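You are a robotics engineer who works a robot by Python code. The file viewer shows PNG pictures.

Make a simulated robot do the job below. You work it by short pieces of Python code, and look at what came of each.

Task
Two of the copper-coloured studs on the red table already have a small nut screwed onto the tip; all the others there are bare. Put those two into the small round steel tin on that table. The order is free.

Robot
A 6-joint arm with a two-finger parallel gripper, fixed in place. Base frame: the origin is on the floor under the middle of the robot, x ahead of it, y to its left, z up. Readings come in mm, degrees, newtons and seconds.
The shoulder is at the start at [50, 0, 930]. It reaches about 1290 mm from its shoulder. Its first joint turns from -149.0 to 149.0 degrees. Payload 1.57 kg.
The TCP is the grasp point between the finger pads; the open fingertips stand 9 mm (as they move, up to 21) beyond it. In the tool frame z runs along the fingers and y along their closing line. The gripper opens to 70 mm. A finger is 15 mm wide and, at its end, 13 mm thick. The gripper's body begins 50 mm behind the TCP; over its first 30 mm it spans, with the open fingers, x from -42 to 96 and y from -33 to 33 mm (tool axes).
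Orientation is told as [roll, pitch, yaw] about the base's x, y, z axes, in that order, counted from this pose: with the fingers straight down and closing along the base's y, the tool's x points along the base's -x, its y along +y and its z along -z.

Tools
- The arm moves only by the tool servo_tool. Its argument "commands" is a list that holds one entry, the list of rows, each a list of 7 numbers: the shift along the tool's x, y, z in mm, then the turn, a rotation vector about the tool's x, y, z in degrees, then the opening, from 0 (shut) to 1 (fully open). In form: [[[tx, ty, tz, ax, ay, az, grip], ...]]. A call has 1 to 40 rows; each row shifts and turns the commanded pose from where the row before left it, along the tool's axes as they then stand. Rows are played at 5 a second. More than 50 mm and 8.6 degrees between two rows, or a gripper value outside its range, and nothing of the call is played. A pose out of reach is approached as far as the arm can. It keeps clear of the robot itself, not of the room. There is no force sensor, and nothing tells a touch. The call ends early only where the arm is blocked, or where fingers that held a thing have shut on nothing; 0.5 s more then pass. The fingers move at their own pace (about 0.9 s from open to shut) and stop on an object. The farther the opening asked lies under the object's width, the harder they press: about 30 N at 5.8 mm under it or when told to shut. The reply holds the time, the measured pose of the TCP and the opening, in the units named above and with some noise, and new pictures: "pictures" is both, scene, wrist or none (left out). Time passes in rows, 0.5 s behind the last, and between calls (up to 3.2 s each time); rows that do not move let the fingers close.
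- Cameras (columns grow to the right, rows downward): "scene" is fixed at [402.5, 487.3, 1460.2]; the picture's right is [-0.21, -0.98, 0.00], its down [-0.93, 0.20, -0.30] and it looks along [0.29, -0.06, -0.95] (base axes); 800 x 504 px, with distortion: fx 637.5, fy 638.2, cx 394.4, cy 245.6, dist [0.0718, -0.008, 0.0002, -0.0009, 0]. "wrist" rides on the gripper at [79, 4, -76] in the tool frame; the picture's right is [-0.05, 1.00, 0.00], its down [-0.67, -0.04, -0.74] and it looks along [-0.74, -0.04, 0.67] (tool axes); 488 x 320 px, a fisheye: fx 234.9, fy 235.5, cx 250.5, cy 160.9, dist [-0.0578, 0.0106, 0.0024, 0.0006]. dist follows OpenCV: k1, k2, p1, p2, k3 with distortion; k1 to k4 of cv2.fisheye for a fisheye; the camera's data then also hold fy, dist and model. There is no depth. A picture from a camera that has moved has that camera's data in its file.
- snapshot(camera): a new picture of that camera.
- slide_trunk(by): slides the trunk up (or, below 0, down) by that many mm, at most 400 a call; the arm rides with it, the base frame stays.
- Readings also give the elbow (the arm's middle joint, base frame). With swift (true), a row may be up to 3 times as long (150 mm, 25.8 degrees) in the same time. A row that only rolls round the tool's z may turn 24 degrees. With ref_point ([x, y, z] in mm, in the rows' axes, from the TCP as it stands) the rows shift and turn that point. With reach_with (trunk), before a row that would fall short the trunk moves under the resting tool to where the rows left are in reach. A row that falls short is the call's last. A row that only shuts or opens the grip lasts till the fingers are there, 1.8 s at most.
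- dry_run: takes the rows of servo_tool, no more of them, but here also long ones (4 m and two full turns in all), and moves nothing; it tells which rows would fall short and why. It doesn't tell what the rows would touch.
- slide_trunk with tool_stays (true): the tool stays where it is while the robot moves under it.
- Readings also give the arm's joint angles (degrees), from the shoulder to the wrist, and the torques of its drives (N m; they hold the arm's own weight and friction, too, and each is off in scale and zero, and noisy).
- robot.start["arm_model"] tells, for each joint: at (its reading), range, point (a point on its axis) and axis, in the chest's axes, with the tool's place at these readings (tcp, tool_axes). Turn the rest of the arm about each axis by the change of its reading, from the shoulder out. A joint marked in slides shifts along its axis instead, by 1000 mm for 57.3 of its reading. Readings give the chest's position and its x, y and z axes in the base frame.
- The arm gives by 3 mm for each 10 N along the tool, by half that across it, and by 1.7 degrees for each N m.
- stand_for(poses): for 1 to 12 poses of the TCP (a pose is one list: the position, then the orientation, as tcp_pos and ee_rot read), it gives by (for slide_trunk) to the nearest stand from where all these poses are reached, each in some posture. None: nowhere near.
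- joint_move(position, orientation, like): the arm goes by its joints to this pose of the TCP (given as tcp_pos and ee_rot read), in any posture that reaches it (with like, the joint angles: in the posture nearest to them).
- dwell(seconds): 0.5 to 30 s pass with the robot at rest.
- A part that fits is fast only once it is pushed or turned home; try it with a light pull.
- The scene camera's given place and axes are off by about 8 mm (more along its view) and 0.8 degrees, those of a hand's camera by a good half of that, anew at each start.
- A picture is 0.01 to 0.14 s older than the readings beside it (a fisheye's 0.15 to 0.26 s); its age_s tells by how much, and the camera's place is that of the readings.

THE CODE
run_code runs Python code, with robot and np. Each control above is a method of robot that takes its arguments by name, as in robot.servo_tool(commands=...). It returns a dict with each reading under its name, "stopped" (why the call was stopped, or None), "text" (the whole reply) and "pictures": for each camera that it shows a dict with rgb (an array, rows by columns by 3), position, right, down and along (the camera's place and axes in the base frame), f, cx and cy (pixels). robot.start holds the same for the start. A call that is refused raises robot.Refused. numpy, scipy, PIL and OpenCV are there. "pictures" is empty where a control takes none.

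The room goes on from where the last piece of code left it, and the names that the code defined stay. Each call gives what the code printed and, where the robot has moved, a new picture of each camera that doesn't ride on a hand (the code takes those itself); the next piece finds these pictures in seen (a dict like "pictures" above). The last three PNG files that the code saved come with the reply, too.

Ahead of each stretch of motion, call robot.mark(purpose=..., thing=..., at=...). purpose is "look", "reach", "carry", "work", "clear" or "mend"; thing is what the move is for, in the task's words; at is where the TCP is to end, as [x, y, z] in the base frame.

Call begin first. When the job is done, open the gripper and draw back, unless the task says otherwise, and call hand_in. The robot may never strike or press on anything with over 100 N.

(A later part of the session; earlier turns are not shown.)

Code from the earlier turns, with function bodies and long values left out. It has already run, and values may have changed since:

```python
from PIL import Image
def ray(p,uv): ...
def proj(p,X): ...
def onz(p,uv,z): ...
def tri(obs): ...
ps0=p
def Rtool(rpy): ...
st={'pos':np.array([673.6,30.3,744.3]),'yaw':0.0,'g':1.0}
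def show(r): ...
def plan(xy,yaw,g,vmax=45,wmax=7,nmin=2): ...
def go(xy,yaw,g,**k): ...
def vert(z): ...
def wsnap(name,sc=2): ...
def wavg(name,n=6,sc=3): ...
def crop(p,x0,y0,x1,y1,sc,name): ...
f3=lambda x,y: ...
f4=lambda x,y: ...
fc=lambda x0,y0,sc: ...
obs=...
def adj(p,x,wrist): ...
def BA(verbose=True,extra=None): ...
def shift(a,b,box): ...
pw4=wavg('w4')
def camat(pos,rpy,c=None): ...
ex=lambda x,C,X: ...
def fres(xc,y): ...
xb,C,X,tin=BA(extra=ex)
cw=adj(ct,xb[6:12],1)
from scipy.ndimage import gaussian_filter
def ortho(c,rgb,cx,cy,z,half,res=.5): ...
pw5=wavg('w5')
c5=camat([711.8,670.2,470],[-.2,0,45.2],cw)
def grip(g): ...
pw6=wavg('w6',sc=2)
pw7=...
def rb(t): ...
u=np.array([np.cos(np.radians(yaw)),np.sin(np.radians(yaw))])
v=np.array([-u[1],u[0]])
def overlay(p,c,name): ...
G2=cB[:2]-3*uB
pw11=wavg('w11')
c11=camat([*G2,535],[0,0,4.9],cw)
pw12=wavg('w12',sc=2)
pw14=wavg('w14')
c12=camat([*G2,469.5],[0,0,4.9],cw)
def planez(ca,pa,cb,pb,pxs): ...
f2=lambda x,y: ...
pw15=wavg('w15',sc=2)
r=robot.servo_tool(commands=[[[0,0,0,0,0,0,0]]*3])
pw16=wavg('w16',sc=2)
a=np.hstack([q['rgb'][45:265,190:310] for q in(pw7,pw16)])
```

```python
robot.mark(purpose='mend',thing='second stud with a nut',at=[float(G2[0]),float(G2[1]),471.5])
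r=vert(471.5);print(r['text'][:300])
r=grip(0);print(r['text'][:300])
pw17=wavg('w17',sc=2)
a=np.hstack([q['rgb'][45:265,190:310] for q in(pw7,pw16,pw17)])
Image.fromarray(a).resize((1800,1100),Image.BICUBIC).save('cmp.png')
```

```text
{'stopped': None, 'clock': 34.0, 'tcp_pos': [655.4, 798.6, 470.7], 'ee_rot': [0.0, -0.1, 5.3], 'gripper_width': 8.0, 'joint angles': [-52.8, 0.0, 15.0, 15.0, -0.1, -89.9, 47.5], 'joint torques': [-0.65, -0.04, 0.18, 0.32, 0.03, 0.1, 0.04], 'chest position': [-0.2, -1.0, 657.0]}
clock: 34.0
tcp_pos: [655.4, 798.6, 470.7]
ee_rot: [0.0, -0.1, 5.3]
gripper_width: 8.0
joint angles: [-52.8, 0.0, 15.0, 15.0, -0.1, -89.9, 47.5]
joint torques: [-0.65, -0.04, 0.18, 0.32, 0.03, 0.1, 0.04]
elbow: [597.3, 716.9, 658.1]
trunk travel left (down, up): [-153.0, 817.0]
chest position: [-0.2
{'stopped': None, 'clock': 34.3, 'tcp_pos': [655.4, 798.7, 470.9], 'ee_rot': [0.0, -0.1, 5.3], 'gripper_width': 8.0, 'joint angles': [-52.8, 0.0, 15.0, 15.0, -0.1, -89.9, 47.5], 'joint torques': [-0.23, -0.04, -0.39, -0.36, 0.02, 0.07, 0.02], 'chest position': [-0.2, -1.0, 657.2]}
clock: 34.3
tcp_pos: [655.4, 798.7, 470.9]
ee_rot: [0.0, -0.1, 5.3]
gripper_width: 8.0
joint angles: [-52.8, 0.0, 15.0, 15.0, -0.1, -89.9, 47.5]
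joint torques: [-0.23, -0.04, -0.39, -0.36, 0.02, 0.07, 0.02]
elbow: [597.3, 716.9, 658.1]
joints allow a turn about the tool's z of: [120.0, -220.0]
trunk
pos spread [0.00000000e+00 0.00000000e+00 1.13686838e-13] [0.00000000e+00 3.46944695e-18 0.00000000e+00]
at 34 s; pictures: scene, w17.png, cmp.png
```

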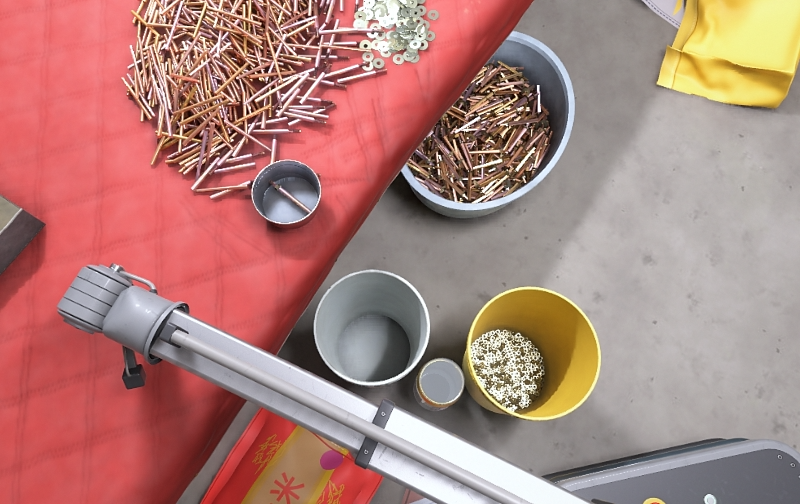

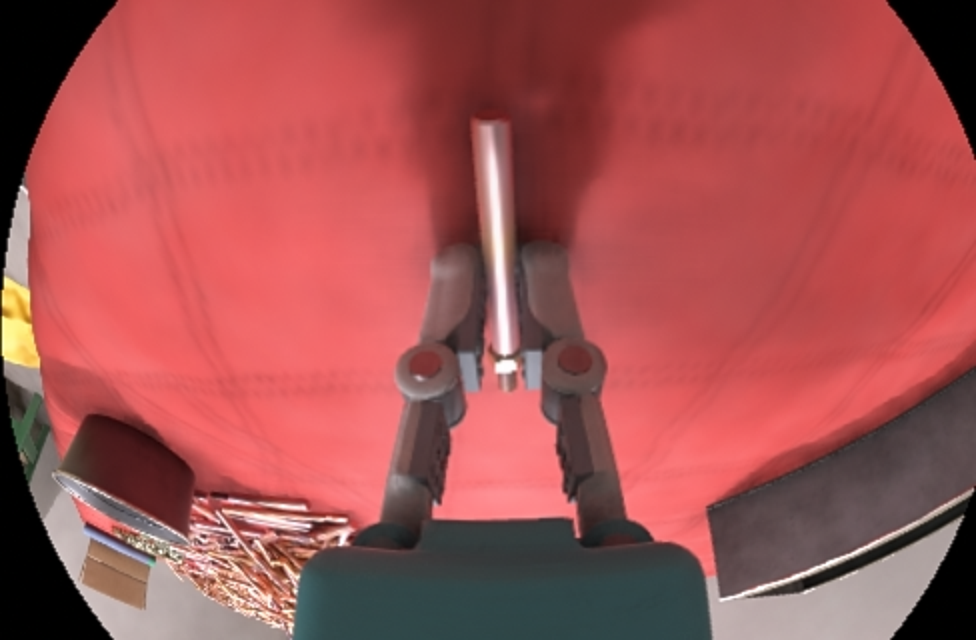

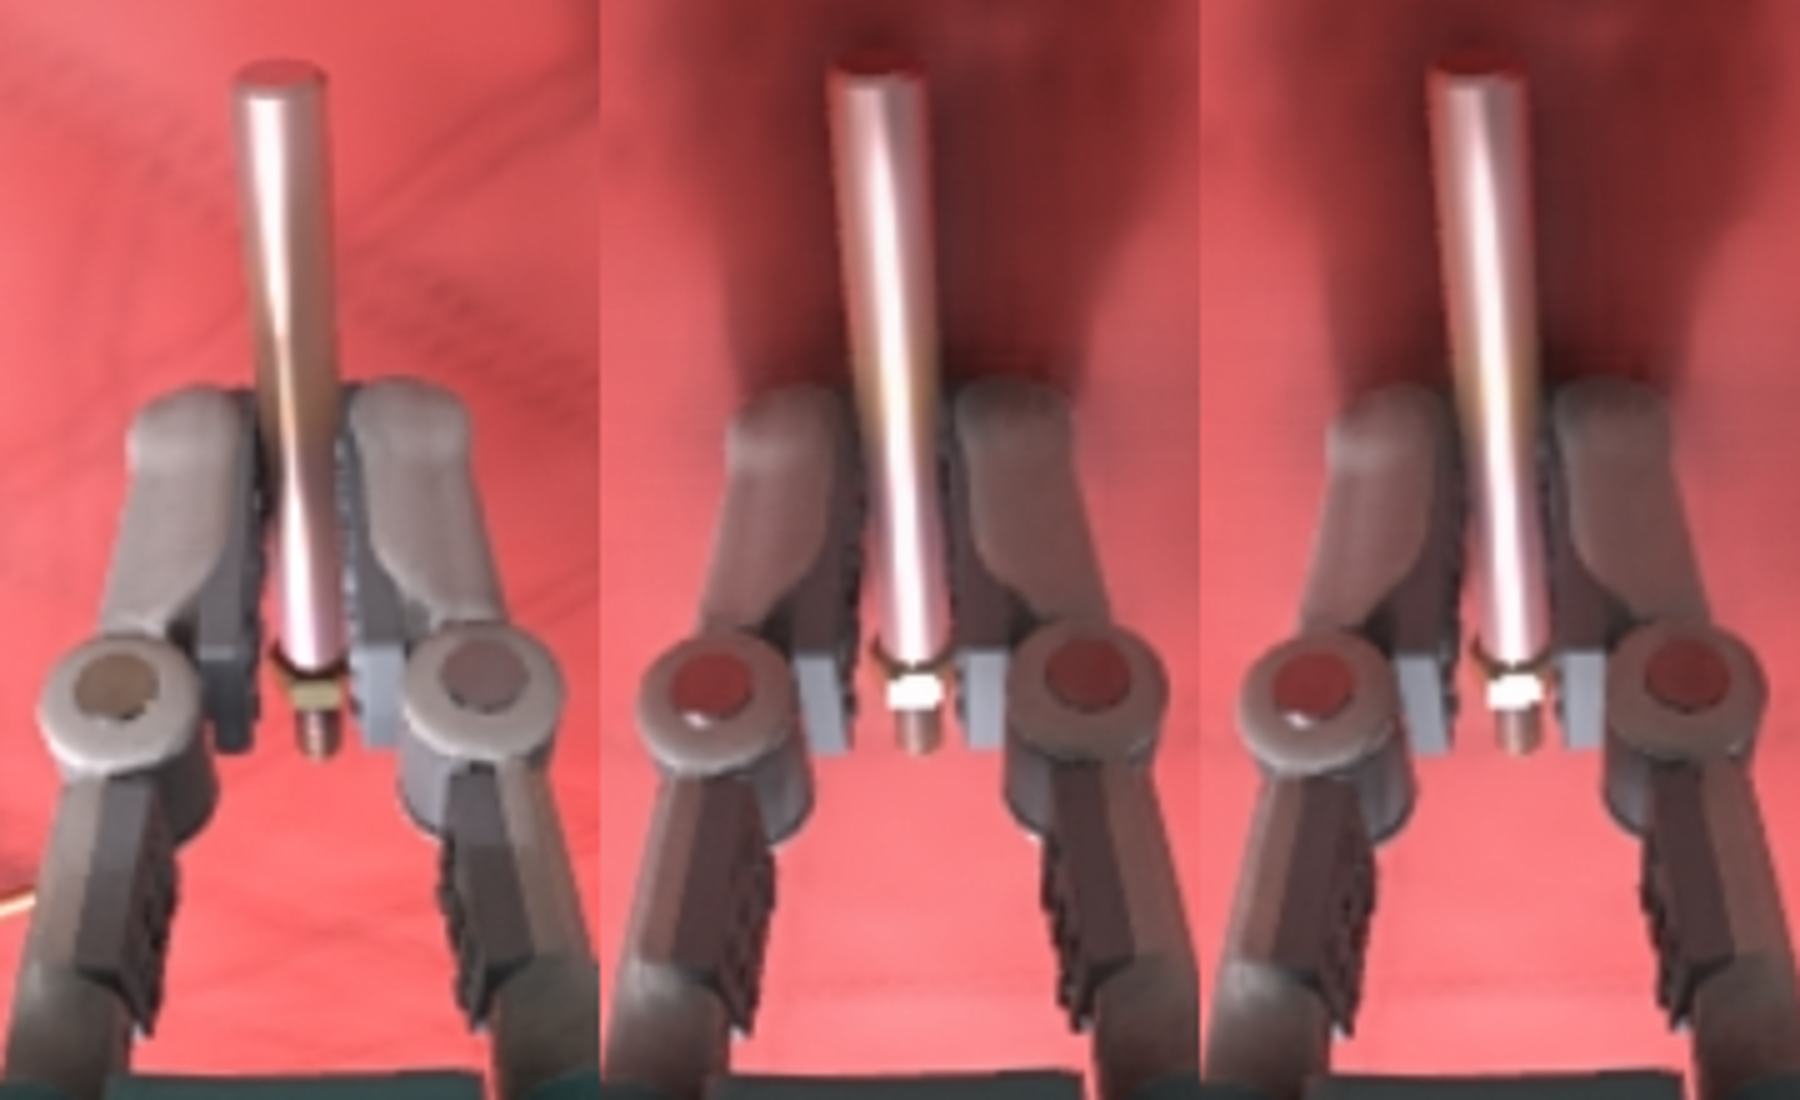

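```python
robot.mark(purpose='carry',thing='second stud with a nut, to the steel tin',at=[815,558,488])
vert(530)
pw18=wavg('w18')
```

```text
{'stopped': None, 'clock': 35.5, 'tcp_pos': [655.0, 797.8, 528.9], 'ee_rot': [0.0, -0.1, 5.3], 'gripper_width': 8.0, 'joint angles': [-52.8, 0.0, 15.0, 15.0, -0.1, -89.9, 47.5], 'joint torques': [0.01, -0.08, -0.27, -0.27, 0.02, 0.01, 0.03], 'chest position': [-0.4, -0.1, 715.9]}
pos spread [1.13686838e-13 0.00000000e+00 0.00000000e+00] [0. 0. 0.]
at 36 s; pictures: scene, w18.png
```

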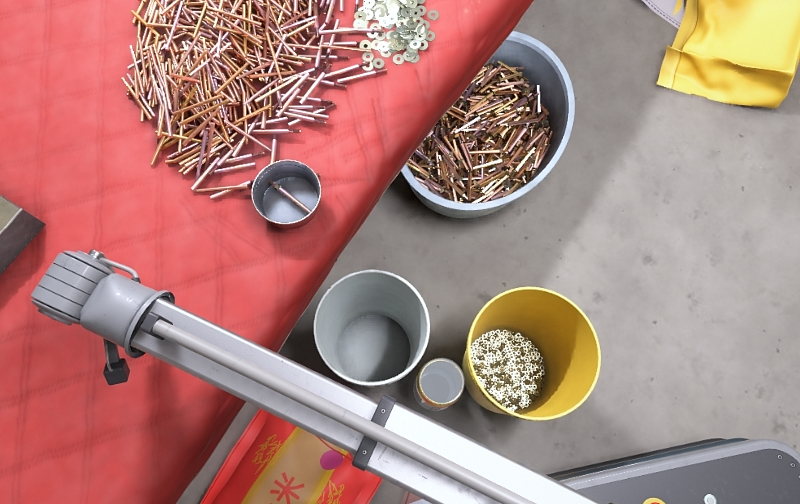

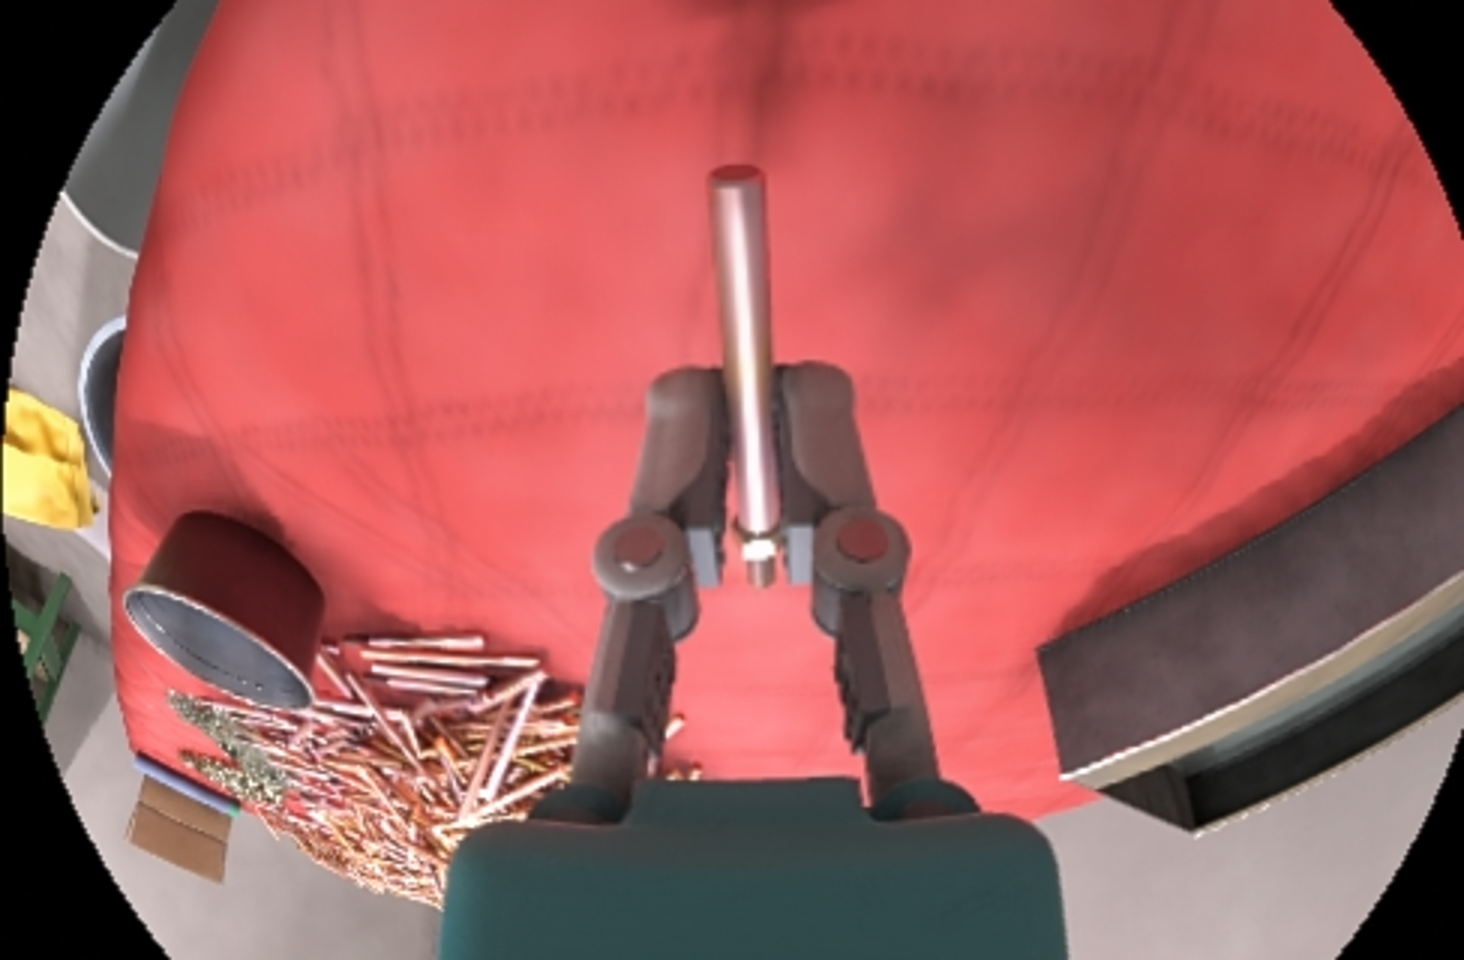

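```python
st['pos'][:2]=[656.2,798.2];st['yaw']=5.3
T2=tin[:2]-5.5*u+8*v;print(T2)
robot.mark(purpose='carry',thing='second stud with a nut, to the steel tin',at=[float(T2[0]),float(T2[1]),490])
go(T2,40,0,vmax=38)
r=robot.dwell(seconds=0.5);st['r']=r;show(r)
pw19=wavg('w19');overlay(pw19,camat([*T2,529.5],[0,0,39.8],cw),'w19')
```

```text
[813.46296555 556.71429553]
{'stopped': None, 'clock': 38.2, 'tcp_pos': [812.8, 554.5, 530.4], 'ee_rot': [-0.1, -0.1, 39.8], 'gripper_width': 8.0, 'joint angles': [-36.1, 0.0, 13.3, 13.3, -0.2, -89.9, -3.8], 'joint torques': [-0.87, -0.04, 0.71, 0.78, -0.1, 0.08, 0.05], 'chest position': [-0.4, -0.2, 715.9]}
{'stopped': None, 'clock': 38.7, 'tcp_pos': [812.7, 554.8, 530.4], 'ee_rot': [-0.2, -0.1, 39.8], 'gripper_width': 8.0, 'joint angles': [-36.1, 0.0, 13.3, 13.3, -0.2, -89.9, -3.7], 'joint torques': [-0.44, -0.03, 0.08, 0.22, 0.01, 0.0, 0.04], 'chest position': [-0.4, -0.1, 715.9]}
pos spread [0.00000000e+00 5.68434189e-14 1.13686838e-13] [0.00000000e+00 5.55111512e-17 1.11022302e-16]
at 39 s; pictures: scene, w19.png
```

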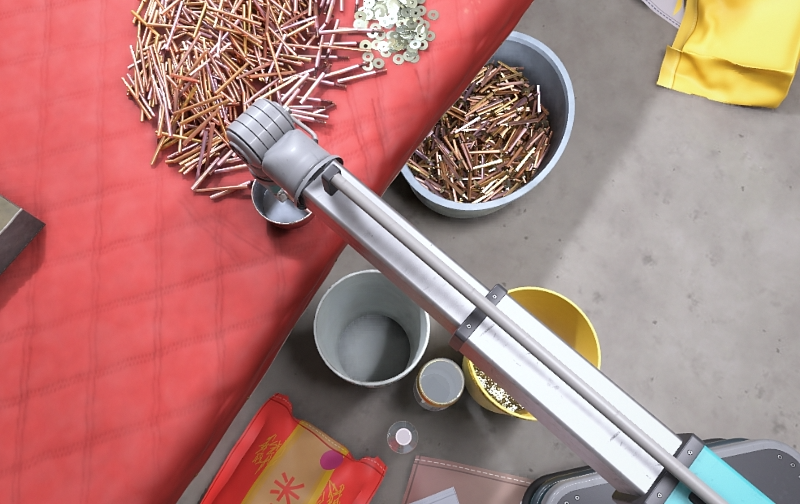

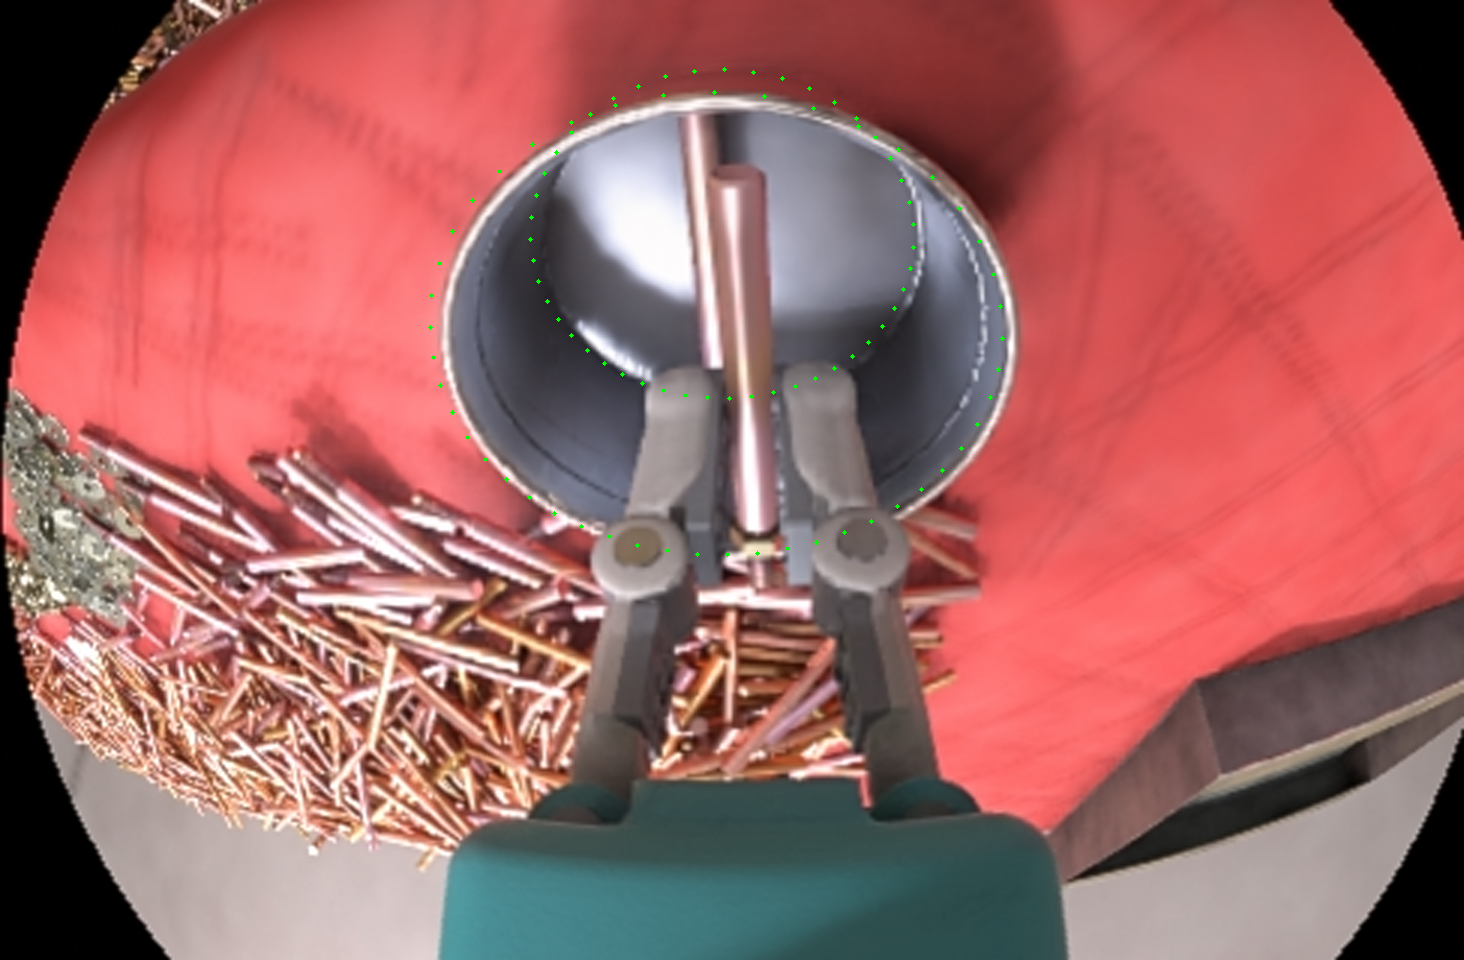

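```python
vert(489)
pw20=wavg('w20',sc=2)
robot.mark(purpose='clear',thing='second stud with a nut, in the steel tin',at=[float(T2[0]),float(T2[1]),600])
grip(0.4)
vert(600)
pw21=wavg('w21')
sc_=robot.snapshot(camera='scene')['pictures']['scene'];crop(sc_,236,142,336,242,8,'c1')
```

```text
{'stopped': None, 'clock': 39.8, 'tcp_pos': [813.6, 554.7, 489.3], 'ee_rot': [0.0, -0.1, 39.7], 'gripper_width': 8.0, 'joint angles': [-36.1, 0.0, 13.3, 13.3, -0.1, -89.9, -3.7], 'joint torques': [0.4, -0.06, -0.37, -0.28, 0.06, -0.18, -0.02], 'chest position': [0.1, -0.4, 675.5]}
pos spread [0.0372678 0.0372678 0.0372678] [1.11803399e-04 3.72677996e-05 7.45355992e-05]
{'stopped': None, 'clock': 40.7, 'tcp_pos': [813.2, 555.5, 487.8], 'ee_rot': [-0.1, -0.1, 39.9], 'gripper_width': 28.1, 'joint angles': [-36.1, 0.0, 13.3, 13.3, 0.0, -89.9, -3.7], 'joint torques': [1.66, -0.06, 0.34, 0.56, -0.15, -0.04, 0.03], 'chest position': [0.3, -0.2, 674.1]}
{'stopped': None, 'clock': 42.6, 'tcp_pos': [813.3, 555.6, 599.7], 'ee_rot': [-0.1, -0.1, 39.8], 'gripper_width': 28.1, 'joint angles': [-36.1, 0.0, 13.3, 13.3, 0.0, -89.9, -3.7], 'joint torques': [-0.46, -0.04, -0.01, 0.15, 0.01, 0.01, 0.02], 'chest position': [1.3, -0.2, 786.7]}
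pos spread [1.13686838e-13 0.00000000e+00 1.13686838e-13] [0.00000000e+00 0.00000000e+00 4.71404521e-05]
at 44 s; pictures: scene, w20.png, w21.png, c1.png
```

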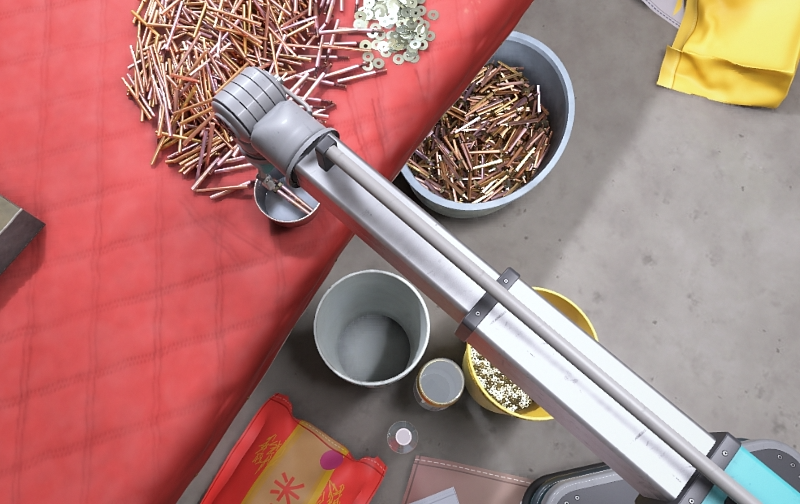

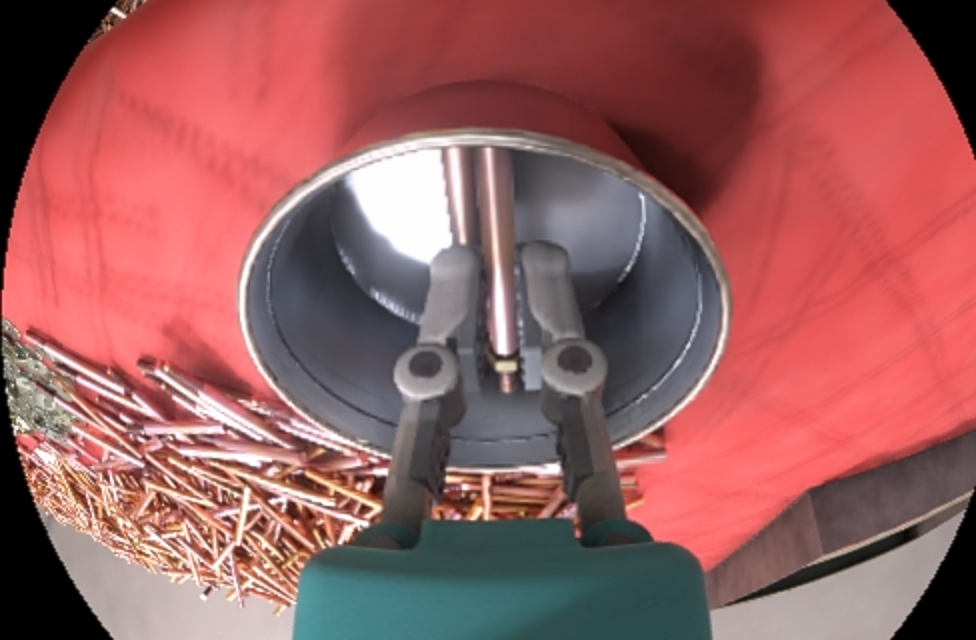

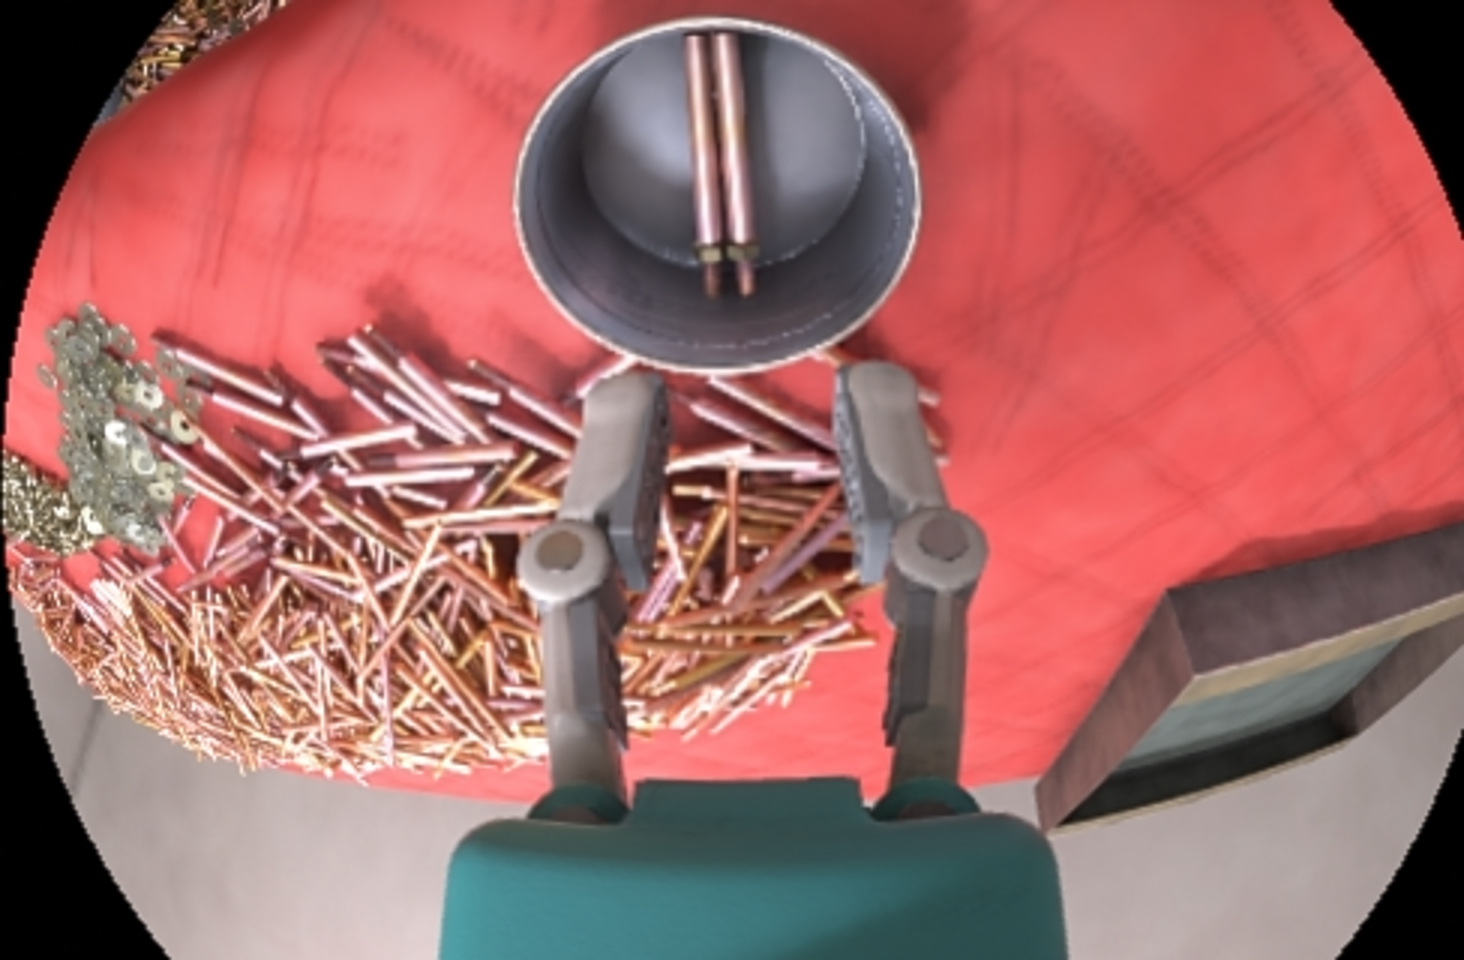

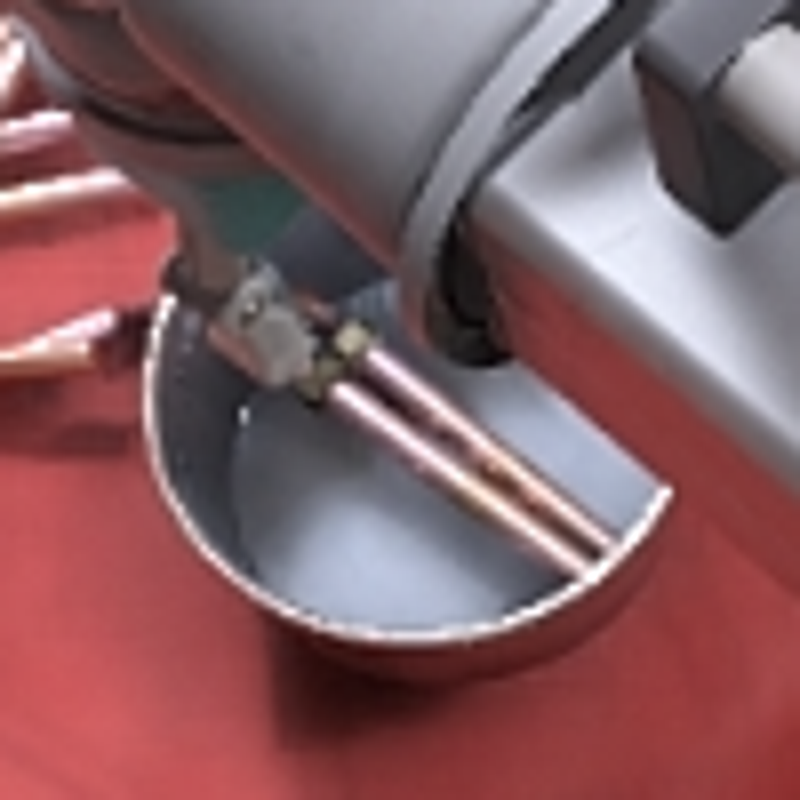

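```python
robot.mark(purpose='clear',thing='steel tin',at=[716,486,600])
go([716,486],40,1.0,nmin=4)
sc_=robot.snapshot(camera='scene')['pictures']['scene']
a=np.hstack([q['rgb'][120:250,220:350] for q in(ps0,sc_)])
Image.fromarray(a).resize((1560,780),Image.BICUBIC).save('cmp.png')
pw22=wavg('w22',sc=2)
```

```text
{'stopped': None, 'clock': 44.9, 'tcp_pos': [716.5, 485.7, 600.5], 'ee_rot': [-0.1, -0.2, 39.8], 'gripper_width': 69.7, 'joint angles': [-36.1, 0.0, 9.8, 9.8, 0.0, -89.8, -3.6], 'joint torques': [0.3, -0.05, -0.19, 0.0, -0.01, -0.07, 0.02], 'chest position': [1.4, -0.1, 786.7]}
pos spread [0.0372678  0.04714045 0.        ] [3.72677996e-05 0.00000000e+00 3.72677996e-05]
at 46 s; pictures: scene, cmp.png, w22.png
```

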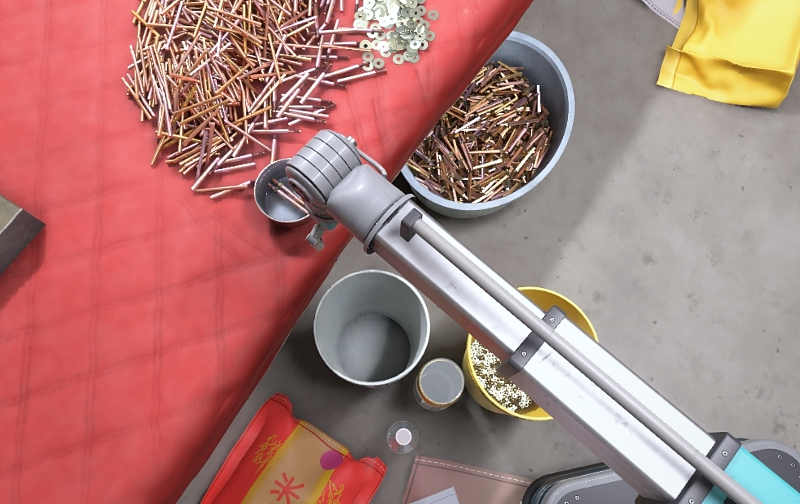

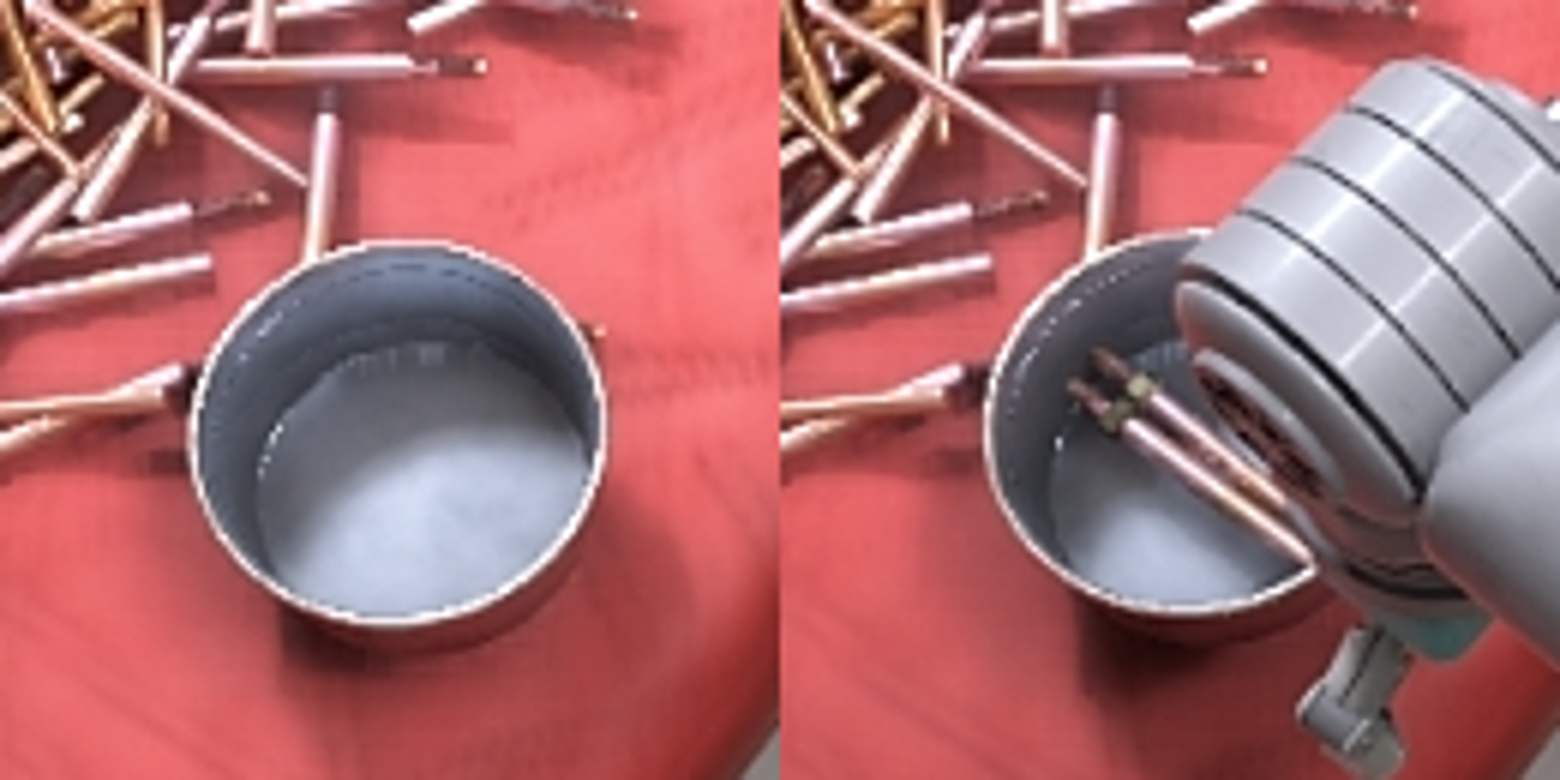

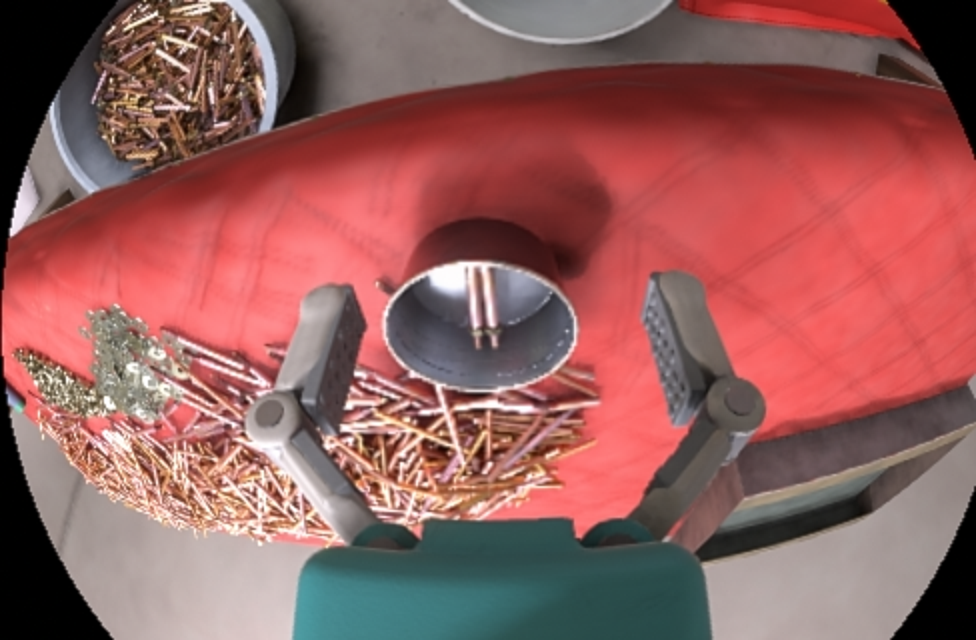

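Request:
hand_in()

```text
Handed in.
```

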